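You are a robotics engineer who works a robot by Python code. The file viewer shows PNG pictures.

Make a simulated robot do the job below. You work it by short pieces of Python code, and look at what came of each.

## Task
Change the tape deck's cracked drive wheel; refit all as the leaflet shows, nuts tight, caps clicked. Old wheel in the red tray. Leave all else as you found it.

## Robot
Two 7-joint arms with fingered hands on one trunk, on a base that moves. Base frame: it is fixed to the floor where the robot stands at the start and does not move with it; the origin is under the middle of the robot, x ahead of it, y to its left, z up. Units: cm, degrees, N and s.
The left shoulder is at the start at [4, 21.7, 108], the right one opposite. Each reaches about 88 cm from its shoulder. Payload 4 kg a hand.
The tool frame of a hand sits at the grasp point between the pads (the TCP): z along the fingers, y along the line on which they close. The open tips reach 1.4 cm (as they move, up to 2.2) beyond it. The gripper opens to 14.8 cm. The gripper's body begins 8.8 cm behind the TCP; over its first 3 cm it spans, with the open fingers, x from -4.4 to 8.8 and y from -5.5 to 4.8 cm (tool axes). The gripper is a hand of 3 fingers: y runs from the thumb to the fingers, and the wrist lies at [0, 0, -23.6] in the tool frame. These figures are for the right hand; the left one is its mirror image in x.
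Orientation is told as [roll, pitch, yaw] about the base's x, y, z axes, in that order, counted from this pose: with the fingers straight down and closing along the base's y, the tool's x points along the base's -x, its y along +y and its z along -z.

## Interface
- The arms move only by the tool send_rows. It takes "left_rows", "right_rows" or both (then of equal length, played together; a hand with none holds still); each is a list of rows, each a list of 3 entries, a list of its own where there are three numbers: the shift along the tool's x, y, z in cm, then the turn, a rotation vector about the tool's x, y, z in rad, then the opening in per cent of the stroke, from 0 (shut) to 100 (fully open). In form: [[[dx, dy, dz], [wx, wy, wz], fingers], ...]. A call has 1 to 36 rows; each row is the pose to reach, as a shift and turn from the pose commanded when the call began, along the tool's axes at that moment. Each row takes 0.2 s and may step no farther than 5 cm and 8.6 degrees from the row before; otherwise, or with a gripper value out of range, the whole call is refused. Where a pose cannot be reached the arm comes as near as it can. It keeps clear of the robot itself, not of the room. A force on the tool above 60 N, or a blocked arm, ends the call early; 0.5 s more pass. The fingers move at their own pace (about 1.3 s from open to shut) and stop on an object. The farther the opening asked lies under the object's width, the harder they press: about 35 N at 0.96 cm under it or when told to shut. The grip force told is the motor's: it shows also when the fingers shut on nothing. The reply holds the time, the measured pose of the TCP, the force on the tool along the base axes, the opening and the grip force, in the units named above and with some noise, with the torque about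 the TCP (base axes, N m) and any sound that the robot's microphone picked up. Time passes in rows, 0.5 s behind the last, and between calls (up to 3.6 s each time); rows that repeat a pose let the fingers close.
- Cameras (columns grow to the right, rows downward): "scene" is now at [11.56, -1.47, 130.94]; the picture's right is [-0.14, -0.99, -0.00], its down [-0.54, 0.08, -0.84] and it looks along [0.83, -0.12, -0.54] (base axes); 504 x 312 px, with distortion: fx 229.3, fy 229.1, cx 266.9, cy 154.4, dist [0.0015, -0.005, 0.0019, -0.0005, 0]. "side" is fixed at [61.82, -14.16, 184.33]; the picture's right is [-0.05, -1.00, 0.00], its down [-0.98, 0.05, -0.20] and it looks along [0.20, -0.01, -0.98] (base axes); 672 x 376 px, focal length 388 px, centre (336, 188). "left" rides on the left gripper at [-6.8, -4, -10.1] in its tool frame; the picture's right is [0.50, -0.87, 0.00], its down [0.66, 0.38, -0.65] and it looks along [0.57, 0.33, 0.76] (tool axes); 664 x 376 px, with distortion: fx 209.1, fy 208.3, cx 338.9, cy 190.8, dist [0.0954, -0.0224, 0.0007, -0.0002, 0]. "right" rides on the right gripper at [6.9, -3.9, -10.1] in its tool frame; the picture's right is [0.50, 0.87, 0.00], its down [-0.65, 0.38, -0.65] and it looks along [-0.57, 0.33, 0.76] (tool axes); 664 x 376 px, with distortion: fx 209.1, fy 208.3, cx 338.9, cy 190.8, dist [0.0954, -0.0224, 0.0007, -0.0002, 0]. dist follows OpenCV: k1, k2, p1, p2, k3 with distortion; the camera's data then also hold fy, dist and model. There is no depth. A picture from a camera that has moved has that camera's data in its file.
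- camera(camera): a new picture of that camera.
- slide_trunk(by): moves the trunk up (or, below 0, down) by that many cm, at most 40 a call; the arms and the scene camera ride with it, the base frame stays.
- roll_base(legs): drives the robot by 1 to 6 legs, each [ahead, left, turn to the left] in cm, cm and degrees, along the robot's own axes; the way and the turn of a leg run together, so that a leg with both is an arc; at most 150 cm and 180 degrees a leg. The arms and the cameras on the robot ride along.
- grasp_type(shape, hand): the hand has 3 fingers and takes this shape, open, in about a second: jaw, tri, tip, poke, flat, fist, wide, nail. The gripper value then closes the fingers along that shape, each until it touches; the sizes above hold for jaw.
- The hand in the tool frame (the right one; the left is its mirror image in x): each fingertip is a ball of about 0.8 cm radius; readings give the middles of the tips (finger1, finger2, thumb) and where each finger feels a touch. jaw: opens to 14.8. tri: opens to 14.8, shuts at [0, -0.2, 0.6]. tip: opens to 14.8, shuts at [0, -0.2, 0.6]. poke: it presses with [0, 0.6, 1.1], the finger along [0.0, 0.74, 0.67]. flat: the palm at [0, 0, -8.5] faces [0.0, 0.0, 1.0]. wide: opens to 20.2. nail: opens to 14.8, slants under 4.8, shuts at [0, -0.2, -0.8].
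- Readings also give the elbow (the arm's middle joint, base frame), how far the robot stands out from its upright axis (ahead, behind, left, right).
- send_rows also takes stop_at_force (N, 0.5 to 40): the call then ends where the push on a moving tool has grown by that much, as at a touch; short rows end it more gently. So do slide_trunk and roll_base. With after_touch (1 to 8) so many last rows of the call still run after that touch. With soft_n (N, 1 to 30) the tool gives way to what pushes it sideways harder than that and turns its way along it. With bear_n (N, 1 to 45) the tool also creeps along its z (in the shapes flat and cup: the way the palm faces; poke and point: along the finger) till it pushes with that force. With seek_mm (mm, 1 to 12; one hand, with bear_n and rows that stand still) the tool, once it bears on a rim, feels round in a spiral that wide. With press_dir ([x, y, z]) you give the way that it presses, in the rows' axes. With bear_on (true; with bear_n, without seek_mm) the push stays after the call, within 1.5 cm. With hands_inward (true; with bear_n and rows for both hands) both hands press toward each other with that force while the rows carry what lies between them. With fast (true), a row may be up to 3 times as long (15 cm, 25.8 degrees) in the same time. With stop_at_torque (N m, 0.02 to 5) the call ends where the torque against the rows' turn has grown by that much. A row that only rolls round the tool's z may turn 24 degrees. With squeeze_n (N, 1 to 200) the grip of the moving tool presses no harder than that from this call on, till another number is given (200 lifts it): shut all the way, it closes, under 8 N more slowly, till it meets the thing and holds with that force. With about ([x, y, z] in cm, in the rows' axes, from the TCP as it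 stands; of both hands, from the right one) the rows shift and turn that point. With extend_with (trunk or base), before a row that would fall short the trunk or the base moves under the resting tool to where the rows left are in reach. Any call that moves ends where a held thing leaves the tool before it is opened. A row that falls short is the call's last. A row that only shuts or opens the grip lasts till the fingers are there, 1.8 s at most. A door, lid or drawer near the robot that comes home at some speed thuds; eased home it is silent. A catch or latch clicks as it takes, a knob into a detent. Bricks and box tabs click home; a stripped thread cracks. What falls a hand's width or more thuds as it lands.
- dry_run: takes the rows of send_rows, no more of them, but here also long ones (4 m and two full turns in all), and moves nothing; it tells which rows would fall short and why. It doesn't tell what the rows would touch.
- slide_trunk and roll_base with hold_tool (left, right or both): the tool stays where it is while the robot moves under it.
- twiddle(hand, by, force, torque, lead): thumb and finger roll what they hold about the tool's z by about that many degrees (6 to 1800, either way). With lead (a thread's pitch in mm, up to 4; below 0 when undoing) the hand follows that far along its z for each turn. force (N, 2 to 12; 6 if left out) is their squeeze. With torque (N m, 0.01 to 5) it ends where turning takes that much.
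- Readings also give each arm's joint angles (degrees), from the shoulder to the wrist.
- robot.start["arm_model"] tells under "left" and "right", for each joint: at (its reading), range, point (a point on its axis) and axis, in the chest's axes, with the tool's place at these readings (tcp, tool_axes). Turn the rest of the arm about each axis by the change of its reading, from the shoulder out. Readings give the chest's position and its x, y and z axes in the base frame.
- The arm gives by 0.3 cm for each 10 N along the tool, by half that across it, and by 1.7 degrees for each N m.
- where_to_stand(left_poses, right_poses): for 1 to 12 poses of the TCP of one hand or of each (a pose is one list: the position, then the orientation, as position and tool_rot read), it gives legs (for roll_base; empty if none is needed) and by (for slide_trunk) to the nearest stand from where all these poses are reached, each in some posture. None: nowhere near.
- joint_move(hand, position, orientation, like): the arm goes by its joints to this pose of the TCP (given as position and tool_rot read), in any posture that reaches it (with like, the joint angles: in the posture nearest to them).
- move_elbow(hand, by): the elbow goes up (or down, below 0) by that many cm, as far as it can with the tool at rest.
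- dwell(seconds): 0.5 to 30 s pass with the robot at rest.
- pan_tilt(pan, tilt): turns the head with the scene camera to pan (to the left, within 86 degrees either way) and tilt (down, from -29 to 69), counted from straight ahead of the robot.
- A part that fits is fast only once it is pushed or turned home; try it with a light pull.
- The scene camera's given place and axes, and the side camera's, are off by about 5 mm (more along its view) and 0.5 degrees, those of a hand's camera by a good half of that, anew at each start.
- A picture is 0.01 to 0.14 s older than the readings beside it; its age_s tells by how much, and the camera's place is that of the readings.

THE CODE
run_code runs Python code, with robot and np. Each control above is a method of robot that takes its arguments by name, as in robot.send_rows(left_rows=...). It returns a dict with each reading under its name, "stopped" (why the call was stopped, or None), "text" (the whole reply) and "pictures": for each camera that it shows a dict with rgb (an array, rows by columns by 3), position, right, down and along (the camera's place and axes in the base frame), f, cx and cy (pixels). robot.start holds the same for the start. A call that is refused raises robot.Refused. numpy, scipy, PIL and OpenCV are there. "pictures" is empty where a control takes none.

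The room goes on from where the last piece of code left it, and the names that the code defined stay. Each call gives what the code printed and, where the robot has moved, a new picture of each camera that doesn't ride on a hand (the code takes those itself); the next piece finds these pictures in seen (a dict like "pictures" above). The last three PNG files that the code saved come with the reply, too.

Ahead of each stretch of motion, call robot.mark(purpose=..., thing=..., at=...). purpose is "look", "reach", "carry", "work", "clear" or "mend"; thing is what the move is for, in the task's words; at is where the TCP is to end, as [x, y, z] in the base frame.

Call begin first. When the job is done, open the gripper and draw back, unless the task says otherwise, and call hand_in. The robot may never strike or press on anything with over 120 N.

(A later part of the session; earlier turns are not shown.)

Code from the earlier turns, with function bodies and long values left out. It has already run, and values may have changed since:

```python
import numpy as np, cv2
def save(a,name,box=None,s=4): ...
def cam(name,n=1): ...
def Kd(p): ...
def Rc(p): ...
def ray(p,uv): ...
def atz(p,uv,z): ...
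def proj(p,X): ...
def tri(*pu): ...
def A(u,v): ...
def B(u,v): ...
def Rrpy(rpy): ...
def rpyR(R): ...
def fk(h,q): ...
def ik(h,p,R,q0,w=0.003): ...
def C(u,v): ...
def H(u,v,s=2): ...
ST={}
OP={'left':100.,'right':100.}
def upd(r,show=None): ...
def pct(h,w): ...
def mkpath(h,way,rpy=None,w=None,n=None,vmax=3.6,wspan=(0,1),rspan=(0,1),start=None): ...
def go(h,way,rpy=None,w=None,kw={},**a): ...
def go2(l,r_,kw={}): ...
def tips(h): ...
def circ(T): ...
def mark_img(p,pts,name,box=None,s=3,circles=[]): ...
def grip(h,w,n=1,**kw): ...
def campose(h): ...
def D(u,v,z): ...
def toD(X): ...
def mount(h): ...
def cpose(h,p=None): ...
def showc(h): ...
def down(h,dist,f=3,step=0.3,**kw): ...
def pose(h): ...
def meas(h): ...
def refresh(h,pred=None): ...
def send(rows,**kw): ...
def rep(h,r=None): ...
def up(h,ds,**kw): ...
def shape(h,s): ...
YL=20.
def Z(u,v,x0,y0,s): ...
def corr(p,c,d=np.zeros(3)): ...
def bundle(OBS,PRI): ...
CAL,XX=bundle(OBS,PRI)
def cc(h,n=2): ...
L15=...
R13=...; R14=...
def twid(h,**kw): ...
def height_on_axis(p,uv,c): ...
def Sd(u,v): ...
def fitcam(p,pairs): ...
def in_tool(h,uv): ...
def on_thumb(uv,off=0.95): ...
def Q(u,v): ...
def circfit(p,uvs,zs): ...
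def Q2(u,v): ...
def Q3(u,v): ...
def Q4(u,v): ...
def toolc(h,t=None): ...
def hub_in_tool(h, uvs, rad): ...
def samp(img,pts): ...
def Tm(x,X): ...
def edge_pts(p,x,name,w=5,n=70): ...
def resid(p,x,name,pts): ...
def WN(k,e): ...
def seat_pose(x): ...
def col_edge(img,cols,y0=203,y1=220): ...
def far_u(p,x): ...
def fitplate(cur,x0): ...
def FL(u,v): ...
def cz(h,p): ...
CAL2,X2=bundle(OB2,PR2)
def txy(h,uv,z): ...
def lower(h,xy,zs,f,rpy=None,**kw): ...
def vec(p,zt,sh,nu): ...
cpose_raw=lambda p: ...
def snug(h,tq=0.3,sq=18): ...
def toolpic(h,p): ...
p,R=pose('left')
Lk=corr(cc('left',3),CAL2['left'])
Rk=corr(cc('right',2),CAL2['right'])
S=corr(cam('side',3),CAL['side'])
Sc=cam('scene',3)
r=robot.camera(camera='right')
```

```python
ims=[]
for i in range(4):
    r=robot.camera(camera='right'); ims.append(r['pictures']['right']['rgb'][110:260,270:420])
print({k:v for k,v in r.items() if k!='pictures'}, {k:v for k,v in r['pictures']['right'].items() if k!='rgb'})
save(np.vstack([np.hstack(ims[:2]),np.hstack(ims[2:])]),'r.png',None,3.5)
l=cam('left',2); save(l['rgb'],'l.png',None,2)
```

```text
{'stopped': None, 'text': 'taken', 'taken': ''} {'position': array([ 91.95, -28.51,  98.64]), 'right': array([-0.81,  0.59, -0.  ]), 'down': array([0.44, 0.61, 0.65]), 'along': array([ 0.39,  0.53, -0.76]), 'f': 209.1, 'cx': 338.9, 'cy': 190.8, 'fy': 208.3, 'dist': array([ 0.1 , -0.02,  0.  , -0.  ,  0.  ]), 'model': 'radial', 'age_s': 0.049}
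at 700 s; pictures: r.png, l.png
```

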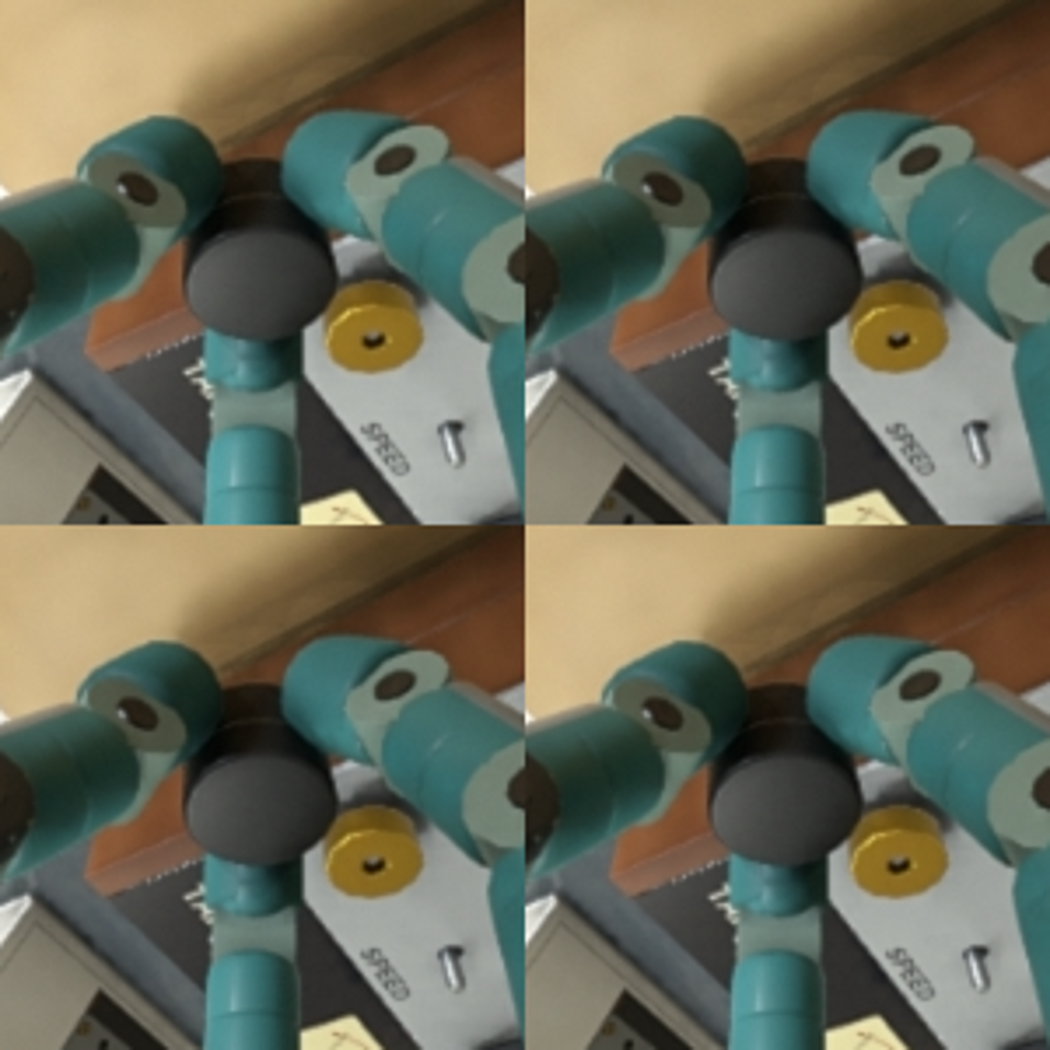

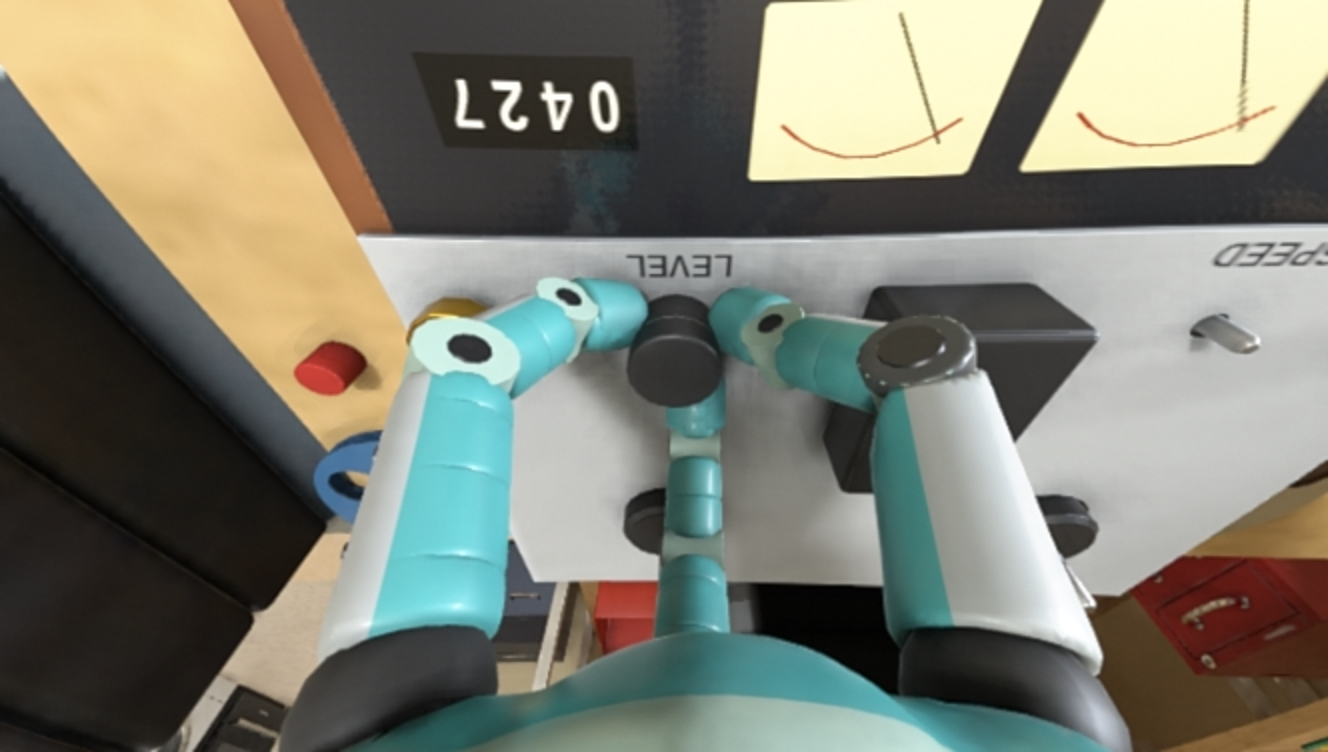

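```python
r=robot.dwell(seconds=0.5); upd(r,['left','right'])
print(r['text'])
Rk=corr(cc('right',2),CAL2['right'])
save(np.hstack([Rk['rgb'][110:260,270:420],R14['rgb'][110:260,270:420]]),'r.png',None,4.4)
```

```text
left t 700.5 stop: None p [99.5, 7.32, 84.44] F [-1.5, 1.9, 3.1] M [0.04, -0.05, 0.0] w 2.36 g 19.9 tips [[-1.78, 1.18, 0.46], [1.45, 0.38, 0.51], [-0.01, -1.59, 0.34]] {'mean force': [-1.98, 1.21, 3.31], 'touch': [[-1.76, 0.74, 1.4], None, None]}
right t 700.5 stop: None p [96.48, -22.14, 88.52] F [-0.3, -0.1, -0.5] M [0.0, -0.01, -0.01] w 0.02 g 20.1 tips [[1.32, 0.93, 0.85], [-1.96, 1.46, 1.24], [-0.01, -1.34, 0.92]] {'mean force': [-0.13, -0.04, -0.01], 'touch': [[0.87, 0.65, 0.86], None, None]}
time_s: 700.5
left_position: [99.5, 7.32, 84.44]
left_tool_rot: [0.3, -0.2, 23.8]
left_wrist_force: [-1.5, 1.9, 3.1]
left_mean force: [-1.98, 1.21, 3.31]
left_moment: [0.04, -0.05, 0.0]
left_width: 2.36
left_gripper_force: 19.9
left_shape: tip
left_fingertips: [[-1.78, 1.18, 0.46], [1.45, 0.38, 0.51], [-0.01, -1.59, 0.34]]
left_touch: [[-1.76, 0.74, 1.4], -, -]
left_joint angles: [90.3, 26.0, -107.2, 82.8, -113.5, 87.0, -30.0]
left_elbow: [83.28, 29.07, 116.29]
right_position: [96.48, -22.14, 88.52]
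right_tool_rot: [-0.1, 0.0, 23.9]
right_wrist_force: [-0.3, -0.1, -0.5]
right_mean force: [-0.13, -0.04, -0.01]
right_moment: [0.0, -0.01, -0.01]
right_width: 0.02
right_gripper_force: 20.1
right_shape: tip
right_fingertips: [[1.32, 0.93, 0.85], [-1.96, 1.46, 1.24], [-0.01, -1.34, 0.92]]
right_touch: [[0.87, 0.65, 0.86], -, -]
right_joint angles: [91.7, 28.1, -101.4, 85.9, -116.6, 95.1, 89.9]
right_elbow: [76.87, -42.1, 117.21]
trunk travel left (down, up): [-34.0, 16.5]
robot x, y, heading: [42.58, -2.63, -4.9]
stands out: [66.7, 27.6, 42.7, 43.6]
chest position: [42.99, -2.67, 116.98]
chest axes: [[0.9963, -0.0855, -0.0047], [0.0855, 0.9963, 0.0], [0.0047, -0.0004, 1.0]]
head pan, tilt: [2.9, 47.1]
at 701 s; pictures: scene, side, r.png
```

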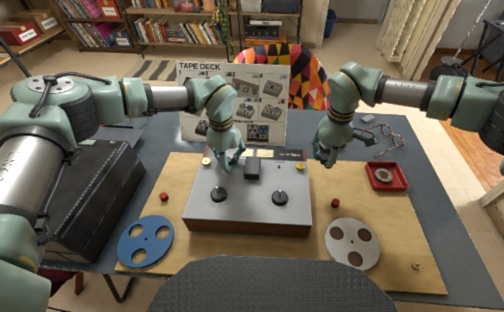

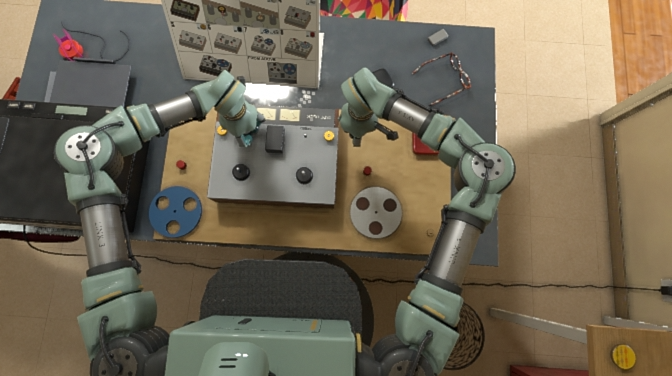

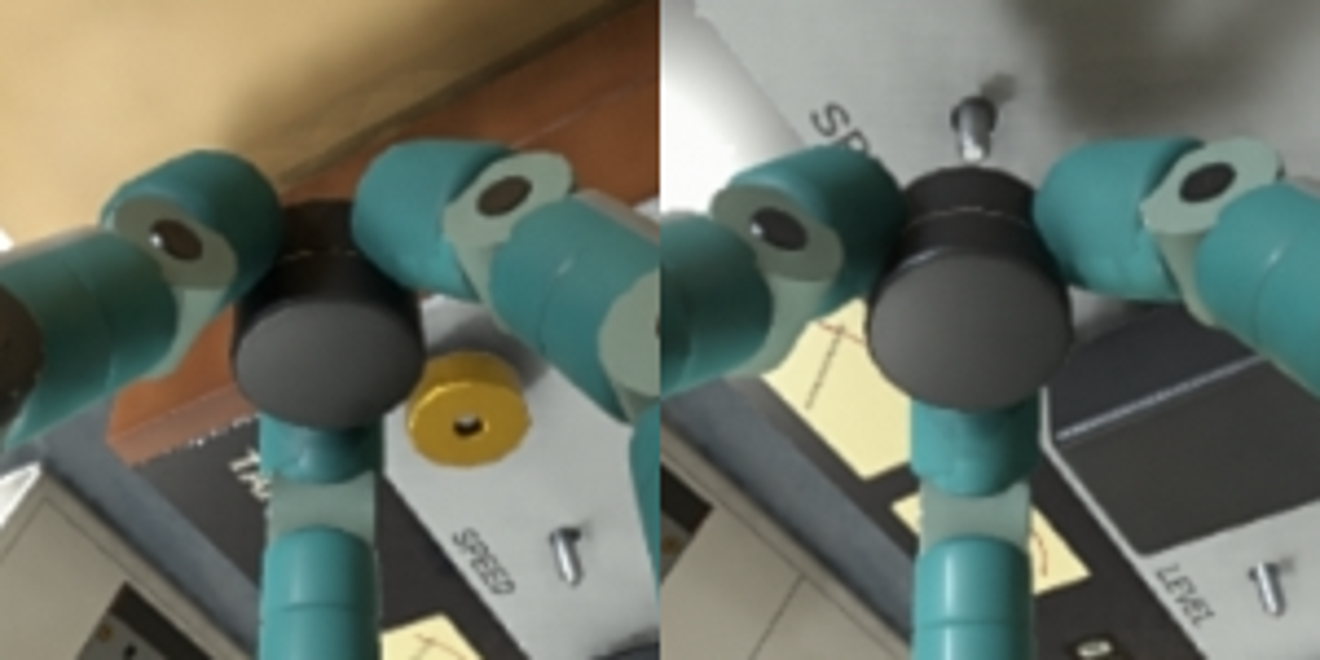

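```python
robot.mark(purpose='mend',thing='right black knob, tilted in the fingers: set it down',at=[95.8,-26.5,76.5])
pl=pose('left')[0]
r=go2(dict(way=[[pl[0],pl[1],84.55],[pl[0],pl[1]+0.1,85.5],[99.5,7.72,87.7]],rpy=[0,0,24],w=3.8,wspan=(0,0.05)),
      dict(way=[[96.1,-25.3,85.0],[95.8,-26.5,80.5],[95.8,-26.5,77.4]],rpy=[0,0,24]))
print(r['stopped'],r.get('heard'))
Rk=corr(cc('right',2),CAL2['right']); Lk=corr(cc('left',2),CAL2['left'])
save(np.hstack([Lk['rgb'][110:260,270:420],Rk['rgb'][110:260,270:420]]),'r.png',None,4.4)
```

```text
left t 702.0 stop: None p [99.53, 7.64, 87.61] F [0.1, -0.5, 0.2] M [0.0, 0.01, -0.04] w 3.84 g 0.0 tips [[-2.42, 1.42, 0.65], [2.25, 1.42, 0.63], [-0.02, -2.69, 0.54]] 
right t 702.0 stop: None p [95.74, -26.64, 77.37] F [-0.6, -0.4, 0.0] M [0.01, -0.01, 0.01] w 0.02 g 14.1 tips [[1.07, 0.28, 0.86], [-1.67, 1.48, 0.96], [0.01, -1.02, 0.82]] {'touch': [[0.97, 0.28, 0.79], [-1.54, 1.33, 0.98], [-0.04, -0.72, 0.83]]}
  est left [99.48  7.73 87.68] [-0.19  0.06 24.4 ]
  est right [ 95.75 -26.6   77.38] [-0.07  0.04 23.99]
None None
at 702 s; pictures: scene, side, r.png
```

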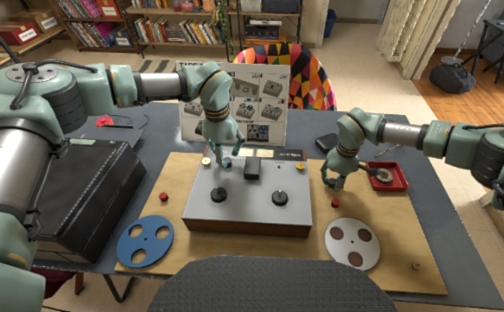

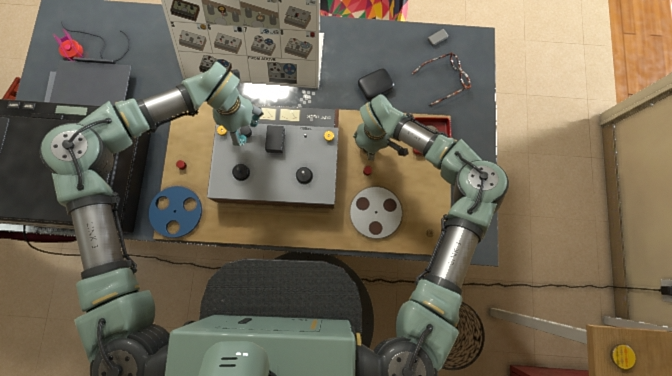

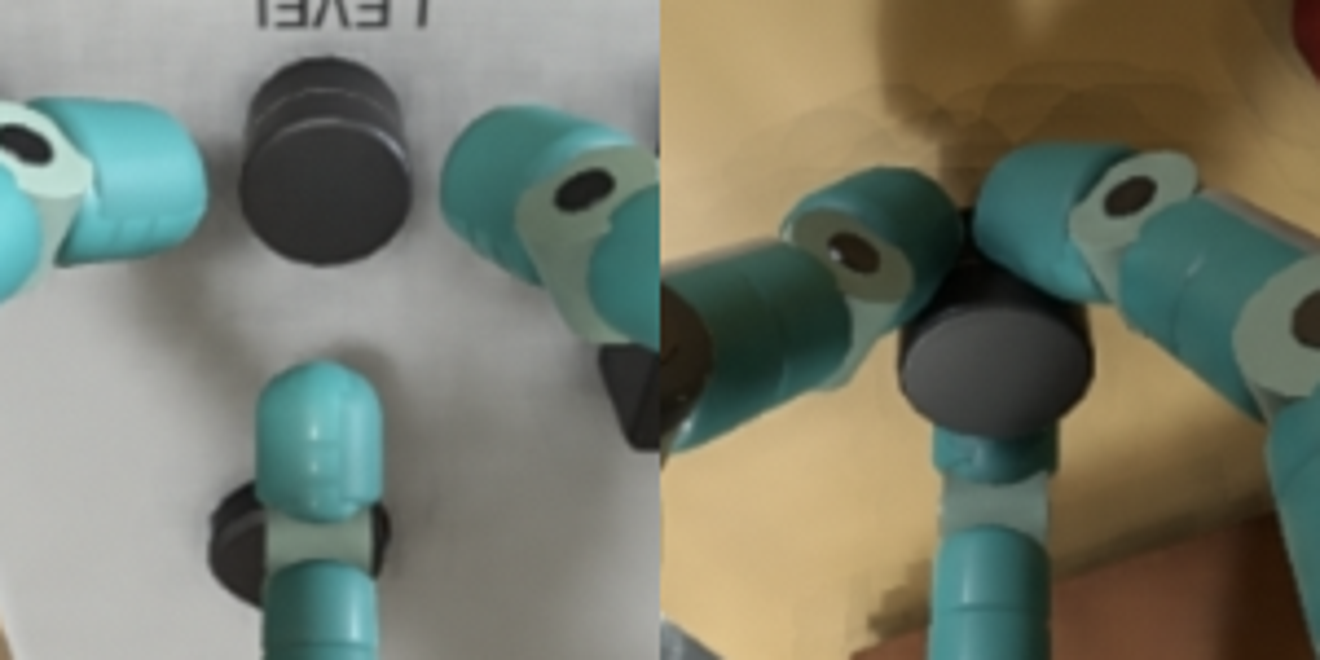

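```python
robot.mark(purpose='mend',thing='right black knob: set it on the board',at=[95.8,-26.5,76.4])
r=down('right',1.25,f=2,step=0.2,squeeze_n=6)
Rk=corr(cc('right',2),CAL2['right'])
save(Rk['rgb'][110:260,270:420],'r.png',None,5)
```

```text
right t 704.2 stop: stopped in row 7 (right hand): the force on the tool changed by as much as was asked; the commanded pose now lies on the row's line, as far along as the tool got p [95.77, -26.59, 76.16] F [0.4, -0.5, 1.9] M [0.0, -0.05, 0.0] w 0.02 g 3.9 tips [[1.18, 0.47, 0.77], [-1.8, 1.45, 1.07], [0.01, -1.02, 0.82]] {'stopped in row 7 (right hand)': "the force on the tool changed by as much as was asked; the commanded pose now lies on the row's line, as far along as the tool got", 'touch': [[1.0, 0.33, 0.79], [-1.57, 1.27, 1.19], [-0.15, -0.62, 0.81]]}
  est right [ 95.85 -26.63  76.16] [-0.11  0.01 23.96]
at 704 s; pictures: scene, side, r.png
```

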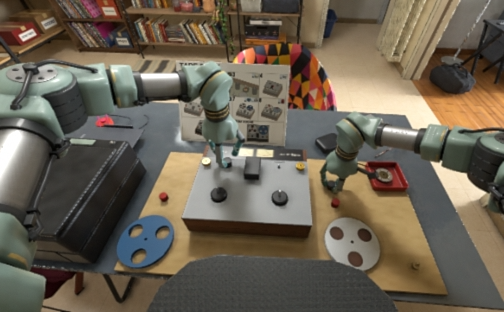

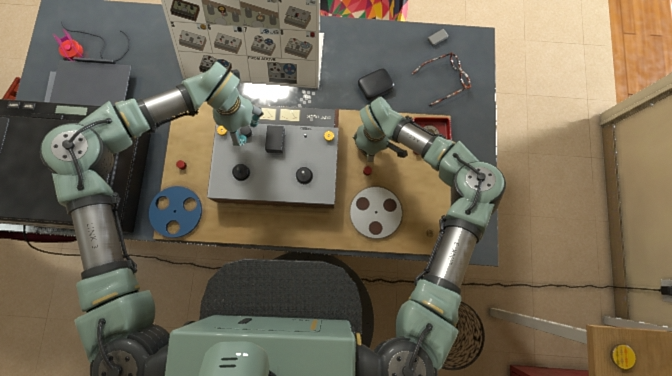

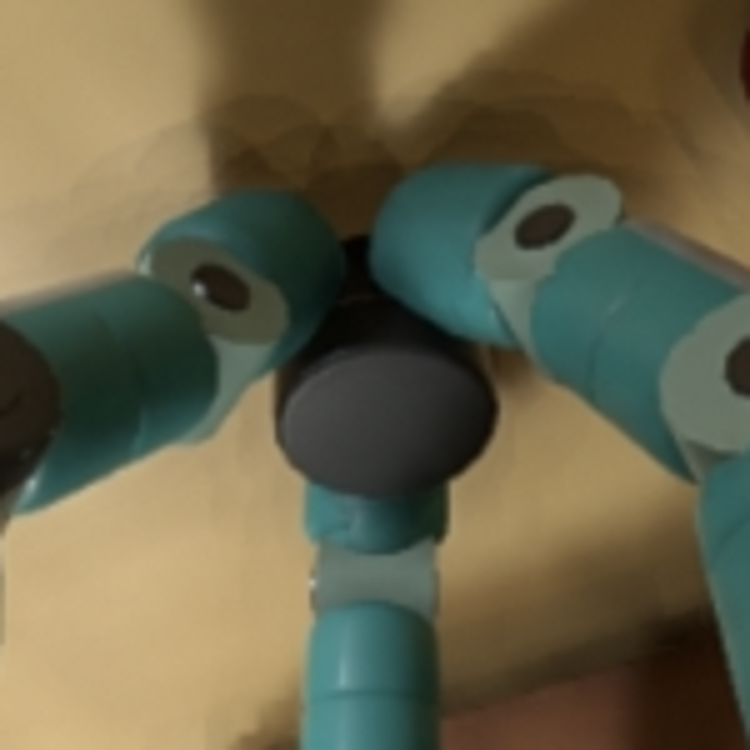

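```python
robot.mark(purpose='mend',thing='right black knob: let go to grip anew',at=list(pose('right')[0]))
ws=[1.0,1.8,2.5,3.2,3.9,4.6]
r=send({'right':[[[0,0,0],[0,0,0],pct('right',w)] for w in ws],
        'left':[[[0,0,0],[0,0,0],pct('left',w)] for w in [3.0,2.2,1.4,0.7,0.3,0.3]]})
Rk=corr(cc('right',2),CAL2['right']); Lk=corr(cc('left',2),CAL2['left'])
save(np.hstack([Lk['rgb'][110:260,270:420],Rk['rgb'][110:260,270:420]]),'r.png',None,4.4)
```

```text
right t 708.4 stop: None p [95.8, -26.57, 76.15] F [-0.2, -0.7, -0.1] M [-0.02, 0.0, 0.02] w 4.54 g 0.1 tips [[2.66, 1.51, 0.6], [-2.7, 1.44, 0.55], [-0.01, -3.03, 0.58]] {'mean force': [-0.16, -0.18, 0.18]}
left t 708.4 stop: None p [99.52, 7.64, 87.58] F [0.0, 0.2, 0.6] M [0.0, -0.01, 0.01] w 0.39 g 0.1 tips [[-0.8, 0.48, 0.56], [0.81, 0.49, 0.68], [-0.02, -1.03, 0.56]] {'mean force': [-0.07, 0.0, 0.09]}
  est right [ 95.87 -26.61  76.15] [-0.12  0.09 23.96]
  est left [99.47  7.73 87.66] [-0.12  0.07 24.42]
at 708 s; pictures: scene, side, r.png
```

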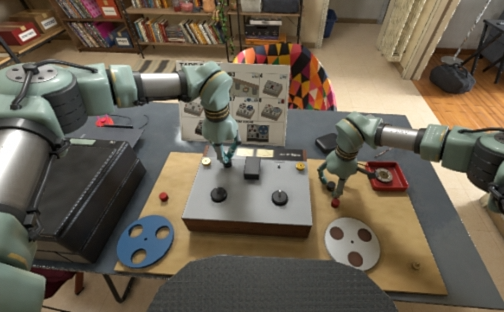

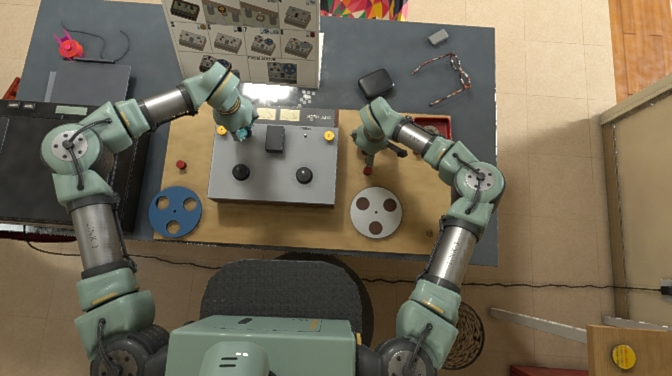

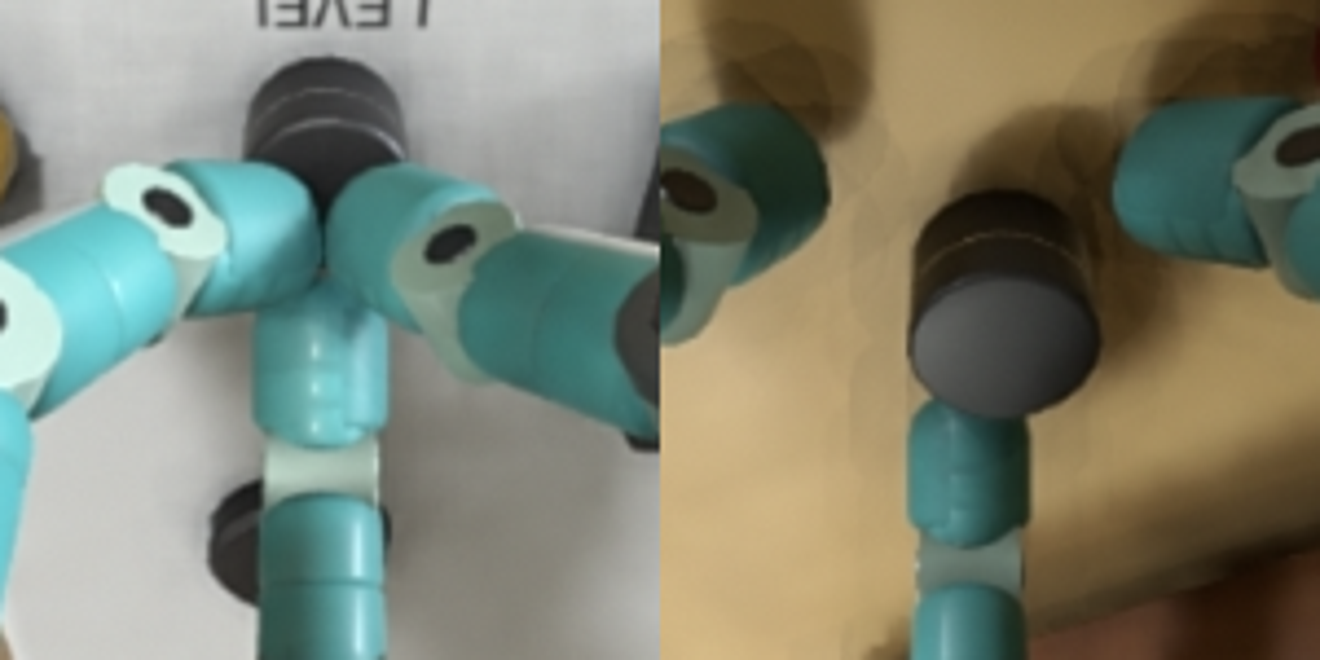

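```python
p,R=pose('left')
k=txy('left',Z(326,193,270,110,4.4),p[2]-85.2); print(k)
t=p+R@np.r_[k[0],k[1]+0.02,0]; print(t)
robot.mark(purpose='work',thing='press left black knob home',at=[t[0],t[1],86.4])
r=lower('left',t[:2],[87.2,86.9,86.7,86.5,86.3,86.1,85.9,85.7,85.5,85.3],18)
print(r['text'])
Lk=corr(cc('left',2),CAL2['left'])
save(Lk['rgb'][110:260,270:420],'l.png',None,5)
```

```text
[-0.17 -0.2 ]
[99.7   7.63 87.66]
left t 710.8 stop: stopped in row 9 (left hand): the force on the tool changed by as much as was asked; the commanded pose now lies on the row's line, as far along as the tool got p [99.85, 7.62, 86.85] F [-1.2, 1.1, 2.4] M [-0.04, 0.04, -0.03] w 0.16 g 0.0 tips [[-0.73, 0.47, 0.67], [0.81, 0.49, 0.68], [-0.02, -1.03, 0.56]] {'heard': 'snap', 'stopped in row 9 (left hand)': "the force on the tool changed by as much as was asked; the commanded pose now lies on the row's line, as far along as the tool got", 'touch': [None, [0.67, 0.57, 1.58], [0.03, -1.18, 1.63]]}
  est left [99.76  7.64 86.81] [ 0.01  0.13 24.57]
time_s: 710.8
left_position: [99.85, 7.62, 86.85]
left_tool_rot: [0.0, 0.1, 24.6]
left_wrist_force: [-1.2, 1.1, 2.4]
left_moment: [-0.04, 0.04, -0.03]
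left_width: 0.16
left_gripper_force: 0.0
left_shape: tip
left_fingertips: [[-0.73, 0.47, 0.67], [0.81, 0.49, 0.68], [-0.02, -1.03, 0.56]]
left_touch: [-, [0.67, 0.57, 1.58], [0.03, -1.18, 1.63]]
left_joint angles: [92.8, 26.9, -106.7, 83.2, -111.8, 89.1, -31.5]
left_elbow: [83.3, 29.54, 117.6]
right_position: [95.83, -26.47, 76.13]
right_tool_rot: [-0.1, 0.0, 23.9]
right_wrist_force: [-0.6, 0.4, -0.8]
right_moment: [-0.02, 0.02, 0.01]
right_width: 4.57
right_gripper_force: 0.1
right_shape: tip
right_fingertips: [[2.66, 1.51, 0.6], [-2.7, 1.44, 0.55], [-0.01, -3.03, 0.58]]
right_joint angles: [78.6, 30.8, -102.6, 80.1, -121.1, 83.1, 88.9]
right_elbow: [75.31, -43.65, 109.85]
left joints allow a turn about the tool's z of: [140.0, -230.0]
trunk travel left (down, up): [-34.0, 16.5]
robot x, y, heading: [42.59, -2.64, -4.9]
stands out: [67.1, 27.6, 43.2, 45.3]
chest position: [43.06, -2.69, 116.97]
chest axes: [[0.9963, -0.0856, -0.0052], [0.0856, 0.9963, 0.0001], [0.0052, -0.0006, 1.0]]
head pan, tilt: [2.9, 47.1]
heard: snap
stopped in row 9 (left hand): the force on the tool changed by as much as was asked; the commanded pose now lies on the row's line, as far along as the tool got
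at 711 s; pictures: scene, side, l.png
```

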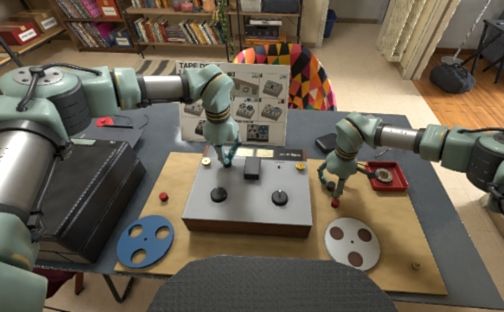

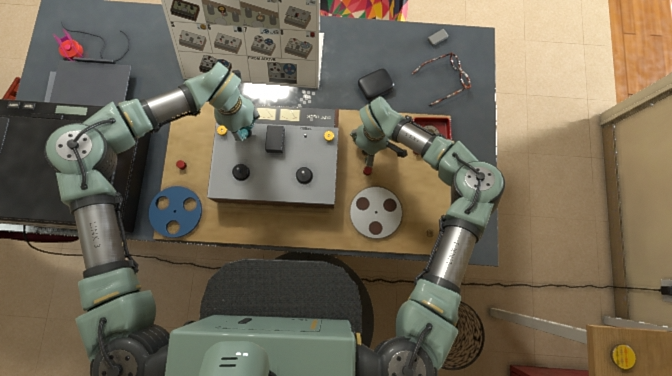

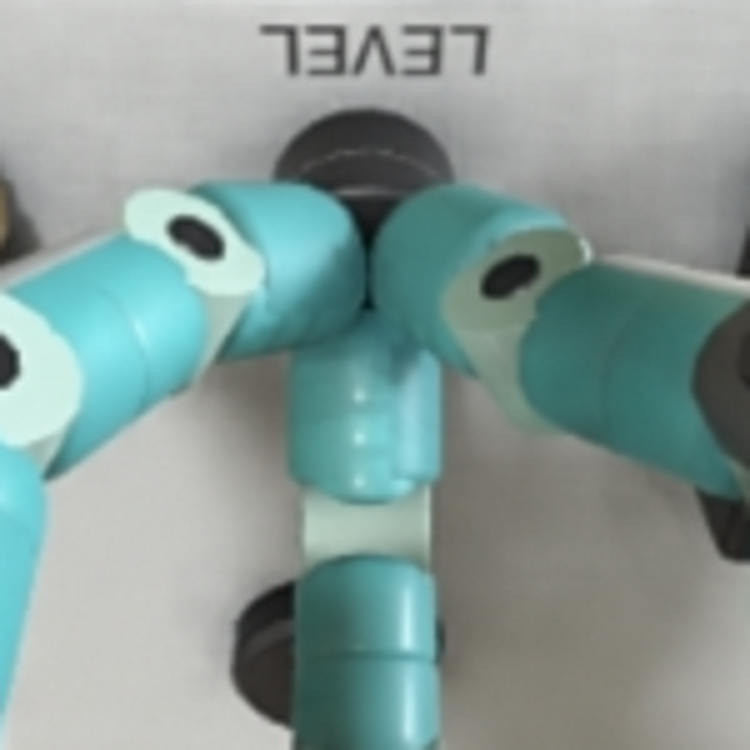

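```python
p,R=pose('right')
k=txy('right',Z(345,347,270,110,4.4),p[2]-76.3); print(k)
t=p+R@np.r_[k[0],k[1],0]; print(t)
robot.mark(purpose='reach',thing='right black knob (left hand clears toward the blue reel)',at=[t[0],t[1],75.95])
pl=pose('left')[0]
r=go2(dict(way=[[pl[0],pl[1],88.5],[96,11,92.5],[86,21,94]],rpy=[0,0,YL],w=10,wspan=(0.15,1)),
      dict(way=[[t[0],t[1],75.95]],rpy=[0,0,24]))
Rk=corr(cc('right',2),CAL2['right'])
save(Rk['rgb'][110:260,270:420],'r.png',None,5)
print(txy('right',(341,183),-0.35))
```

```text
[-0.04  0.64]
[ 95.65 -26.01  76.15]
left t 713.2 stop: None p [86.0, 21.06, 93.75] F [0.6, -0.7, 0.1] M [0.02, 0.01, -0.01] w 9.76 g 0.0 tips [[-4.93, 2.83, 0.65], [4.95, 2.81, 0.55], [0.0, -5.87, 0.56]] 
right t 713.2 stop: None p [95.57, -25.86, 76.15] F [0.2, 2.3, 1.0] M [0.0, 0.06, 0.01] w 4.57 g 0.1 tips [[2.67, 1.48, 0.56], [-2.7, 1.44, 0.55], [-0.01, -3.03, 0.58]] {'touch': [[4.5, 2.51, -0.25], None, None]}
  est left [85.92 21.03 93.87] [-0.54 -0.17 19.97]
  est right [ 95.58 -25.92  76.05] [-0.02  0.16 23.98]
[ 0.25 -0.04]
at 713 s; pictures: scene, side, r.png
```

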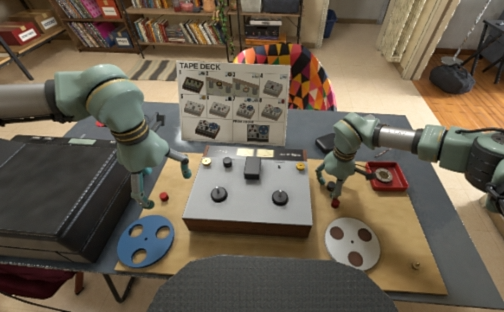

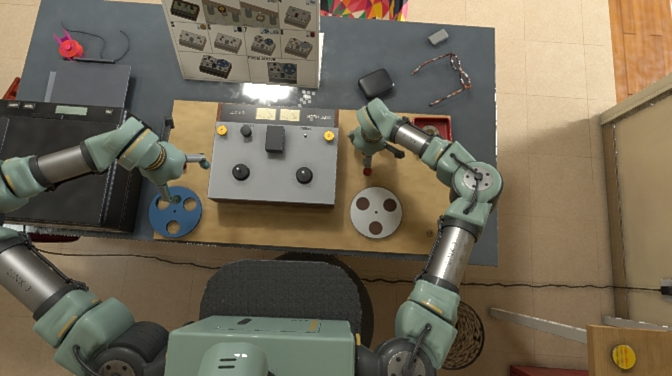

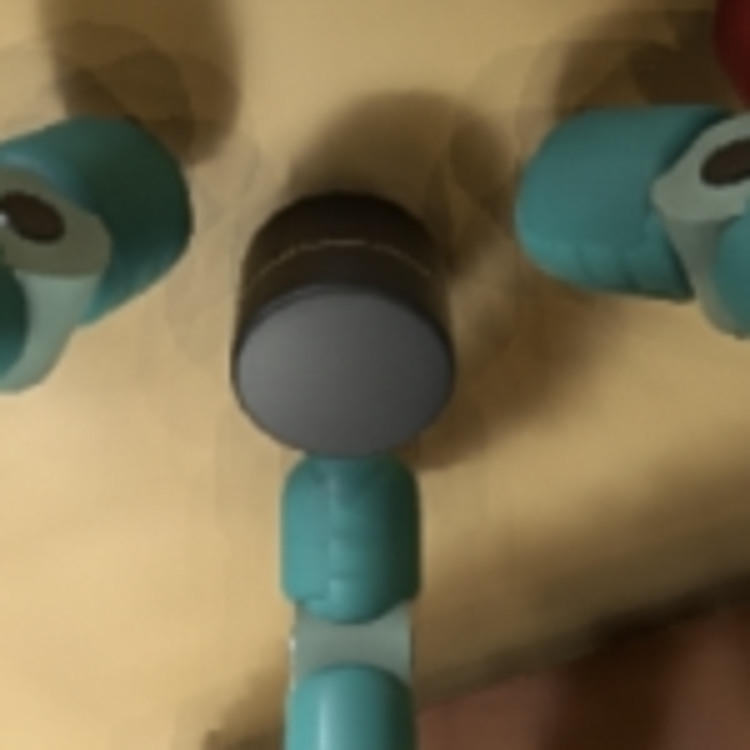

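```python
print(txy('right',Z(344,373,270,110,5),-0.25))
robot.mark(purpose='reach',thing='right black knob',at=list(pose('right')[0]))
r=grip('right',0,squeeze_n=9)
print(toolc('right'),circ(ST['right_fingertips'])[1])
Rk0=corr(cc('right',2),CAL2['right'])
if 2.2<r['right_width']<2.9:
    robot.mark(purpose='carry',thing='right black knob to its shaft',at=[98.2,-8.35,88.8])
    pr=pose('right')[0]
    r=go('right',[[pr[0],pr[1]-0.2,80],[96,-25,86.3],[97.3,-18,89.2],[98.15,-10.5,89.2],[98.2,-8.35,88.8]],[0,0,24])
    print(toolc('right'),circ(ST['right_fingertips'])[1])
Rk=corr(cc('right',3),CAL2['right'])
save(np.hstack([Rk['rgb'][110:220,300:380],R14['rgb'][110:220,300:380]]),'lr.png',None,8)
save(Rk0['rgb'][110:260,270:420],'r.png',None,4)
```

```text
[ 0.03 -0.08]
right t 714.6 stop: None p [95.56, -25.82, 76.11] F [-0.1, -0.5, 0.5] M [0.02, 0.01, 0.02] w 2.5 g 6.0 tips [[1.67, 0.88, 0.59], [-1.86, 1.03, 0.59], [0.0, -2.11, 0.62]] {'mean force': [0.13, -0.39, 0.47], 'touch': [[1.02, 0.55, 0.58], [-1.16, 0.71, 0.56], [0.0, -1.51, 0.64]]}
  est right [ 95.56 -25.87  76.06] [-0.08  0.03 23.92]
[-0.14 -0.07] 2.0434932195608604
right t 717.7 stop: None p [98.12, -8.37, 88.75] F [-0.1, -0.1, 0.2] M [0.02, 0.01, 0.0] w 2.42 g 5.7 tips [[1.57, 0.9, 0.57], [-1.59, 1.02, 0.52], [0.05, -2.02, 0.57]] {'touch': [[1.16, 0.64, 0.52], [-1.17, 0.67, 0.6], [-0.02, -1.55, 0.66]]}
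  est right [98.14 -8.39 88.81] [ 0.08 -0.34 23.99]
[-0.05 -0.11] 1.9106952954672174
at 718 s; pictures: scene, side, lr.png, r.png
```

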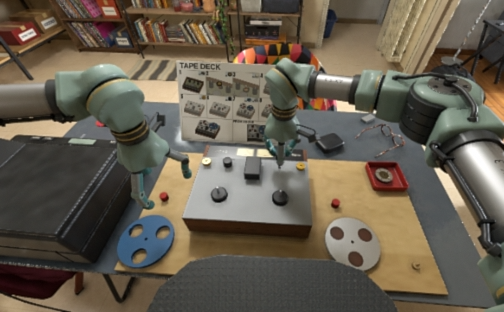

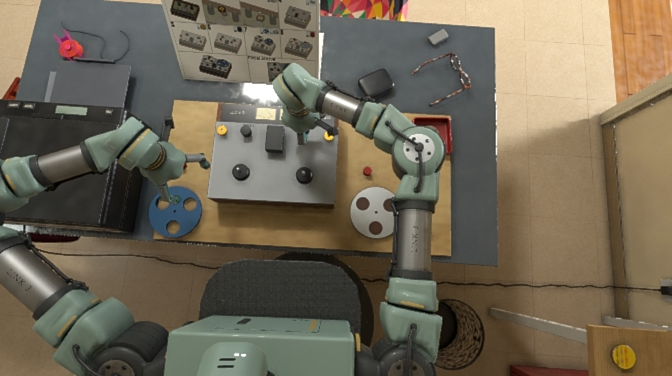

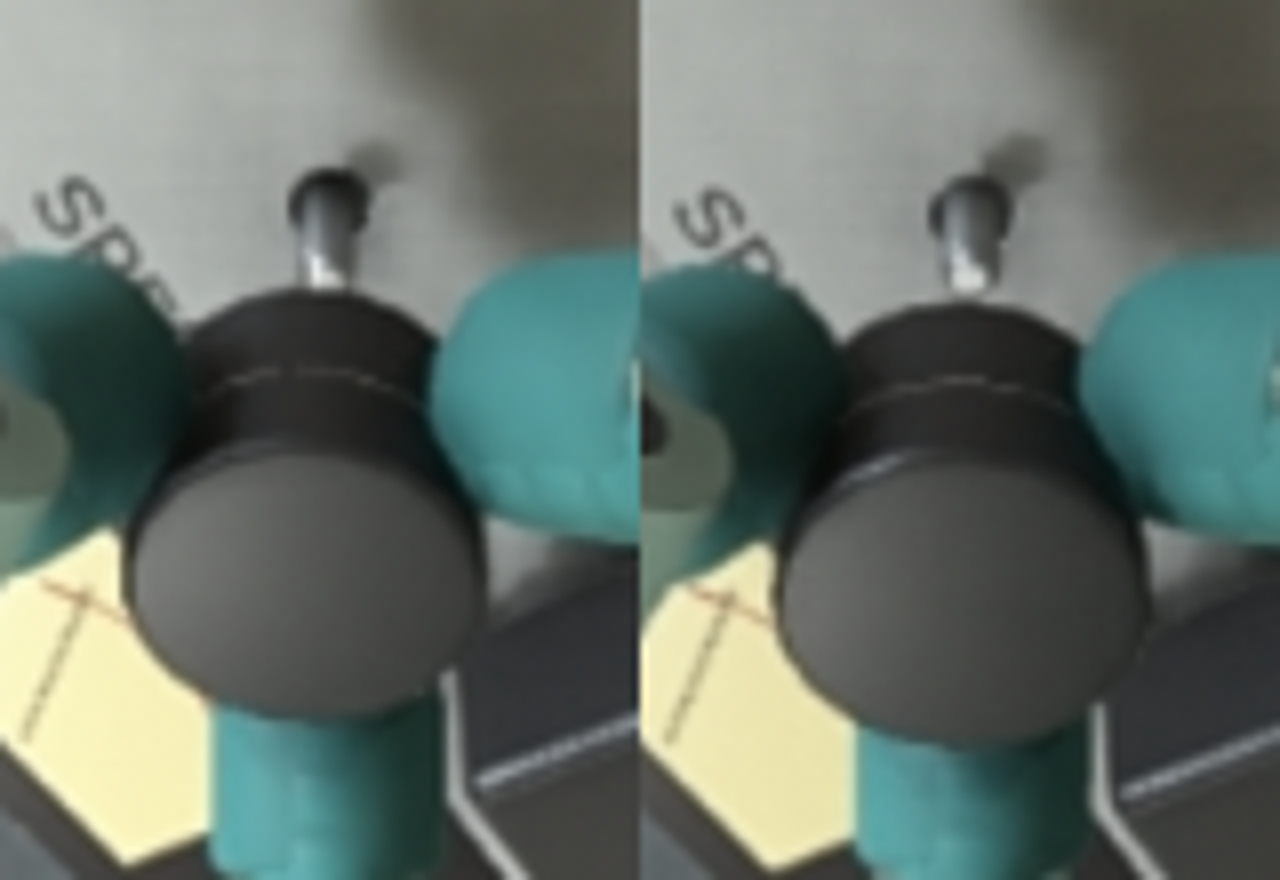

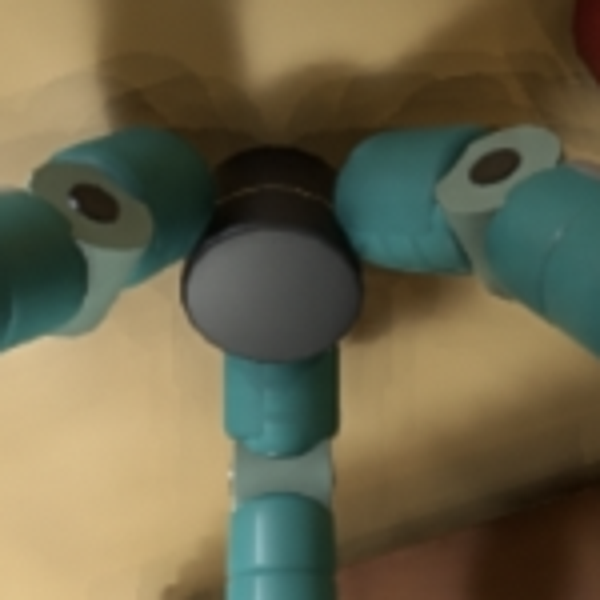

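```python
zt=pose('right')[0][2]
kt=txy('right',Z(305,582,300,110,8),-0.3); print('knob top',kt)
pin=txy('right',Z(328,214,300,110,8),zt-83.05); print('pin foot',pin,'pin top',txy('right',Z(326,274,300,110,8),zt-84.05))
q=toolpic('right',Rk)
mark_img(q,[],'l.png',(305,125,375,210),12,[(np.r_[kt,-0.3],1.36),(np.r_[kt,1.8],1.36),(np.r_[pin,zt-83.05],0.3),(np.r_[pin,zt-84.05],0.3)])
kr=txy('right',Z(323,599,300,110,8),-0.6); pr_=txy('right',Z(331,215,300,110,8),88.5-83.05)
print('ref knob',kr,'ref pin',pr_,R14['position'],Rk['position'])
q=toolpic('right',R14)
mark_img(q,[],'l0.png',(305,125,375,210),12,[(np.r_[kr,-0.6],1.36),(np.r_[kr,1.5],1.36),(np.r_[pr_,88.5-83.05],0.3),(np.r_[pr_,88.5-84.05],0.3)])
```

```text
knob top [ 0.16 -0.21]
pin foot [0.18 0.03] pin top [0.06 0.07]
ref knob [ 0.3  -0.14] ref pin [ 0.32 -0.02] [ 93.62 -14.75  98.49] [ 93.42 -14.99  98.72]
at 718 s; pictures: l.png, l0.png
```

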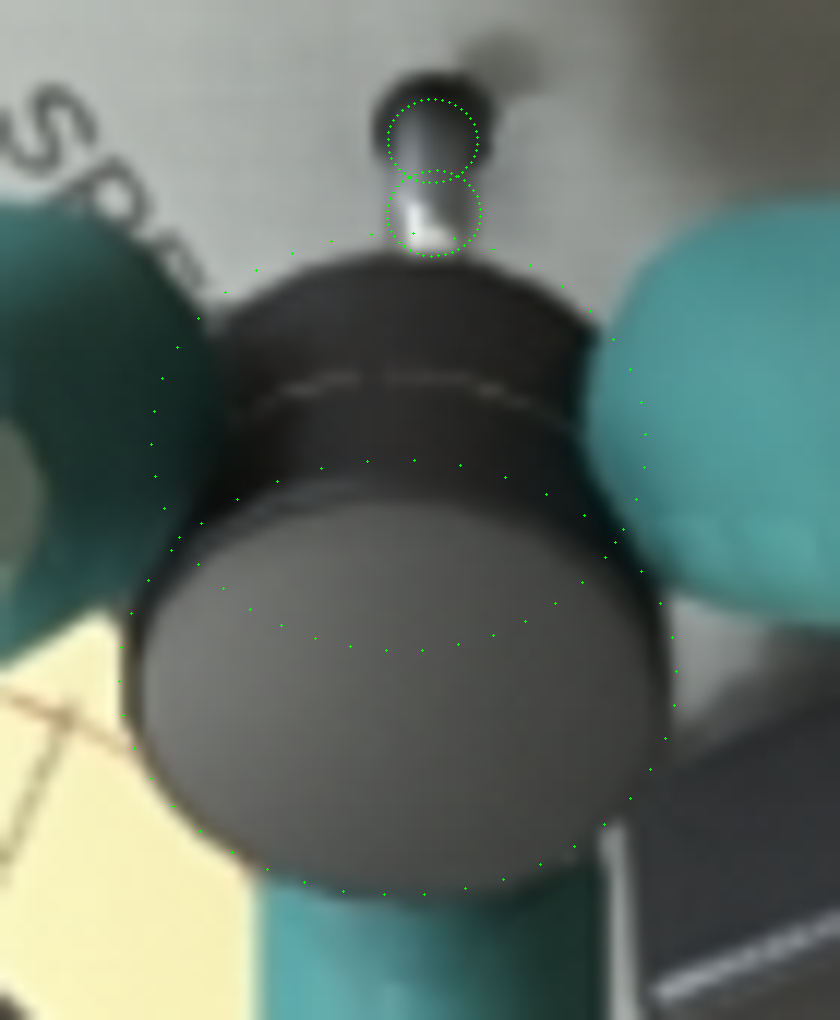

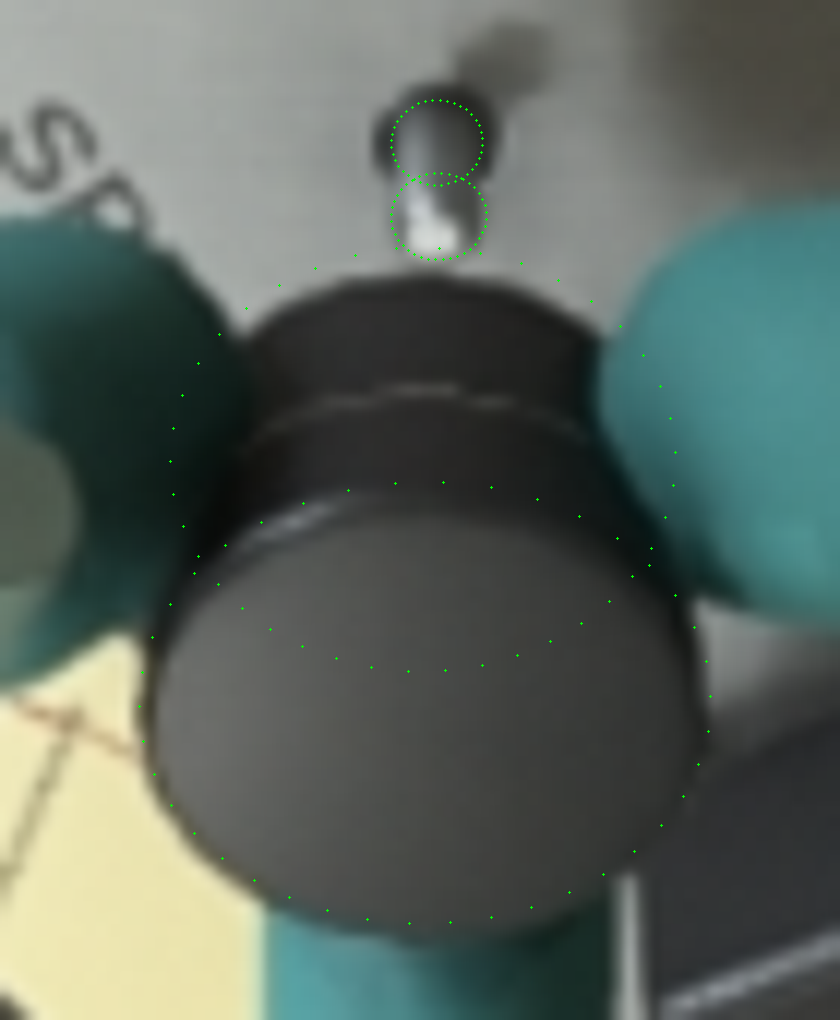

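```python
p,R=pose('right')
tgt=p+R@np.array([0.04,0.11,0]); print(tgt)
robot.mark(purpose='carry',thing='right black knob onto its shaft',at=[tgt[0],tgt[1],85.0])
r=lower('right',tgt[:2],[88.0,87.2,86.6,86.2,85.95,85.75,85.55,85.35,85.15,85.0,84.9],3)
print(r['stopped'],r.get('heard'),toolc('right'))
Rk=corr(cc('right',3),CAL2['right'])
save(np.hstack([Rk['rgb'][110:230,280:400],R13['rgb'][110:230,280:400]]),'lr.png',None,5.5)
```

```text
[98.06 -8.31 88.81]
right t 721.0 stop: None p [98.04, -8.29, 84.76] F [-1.6, -0.2, 1.1] M [0.02, 0.0, 0.0] w 2.45 g 6.2 tips [[1.57, 1.01, 0.5], [-1.68, 0.97, 0.56], [-0.04, -2.02, 0.48]] {'touch': [[1.06, 0.7, 0.55], [-1.2, 0.81, 0.63], [-0.05, -1.37, 0.56]]}
  est right [98.06 -8.28 84.86] [ 0.17 -0.26 24.12]
None None [-0.04 -0.08]
at 721 s; pictures: scene, side, lr.png
```

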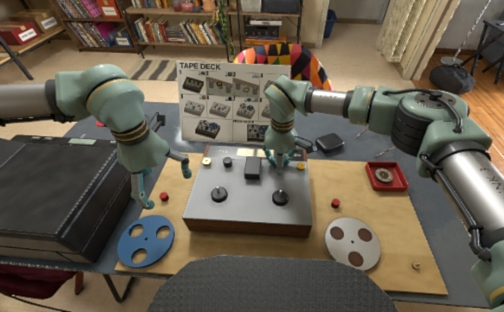

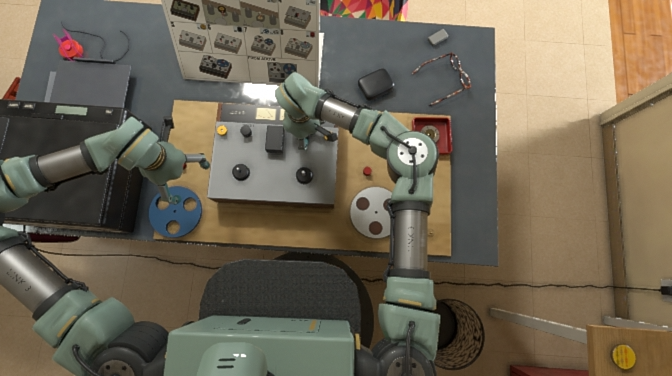

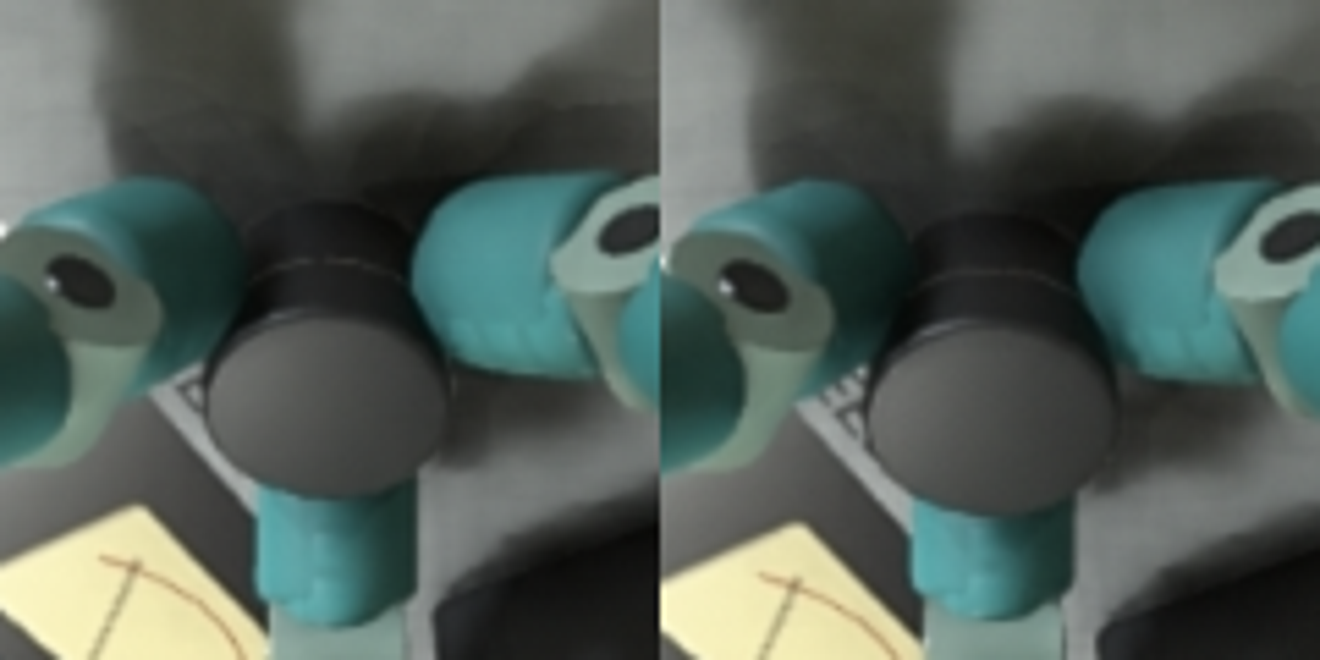

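```python
p,R=pose('right')
robot.mark(purpose='work',thing='press right black knob home',at=[p[0],p[1],86.6])
T=lambda dz,w:[list(R.T@np.array([0,0,dz])),[0,0,0],pct('right',w)]
r=send({'right':[T(0,3.6),T(0.3,3.8),T(1.2,3.8),T(2.3,3.8),T(2.9,3.0),T(3.0,1.6),T(3.0,0.35)]})
Rk=corr(cc('right',2),CAL2['right'])
save(Rk['rgb'][110:260,270:420],'r.png',None,5)
```

```text
right t 725.1 stop: None p [97.91, -8.15, 87.85] F [0.3, 0.0, 0.0] M [-0.01, -0.01, -0.02] w 0.37 g 0.1 tips [[0.86, 0.48, 0.57], [-0.76, 0.49, 0.62], [-0.01, -0.89, 0.61]] 
  est right [98.03 -8.27 87.88] [ 0.09 -0.21 24.1 ]
at 725 s; pictures: scene, side, r.png
```

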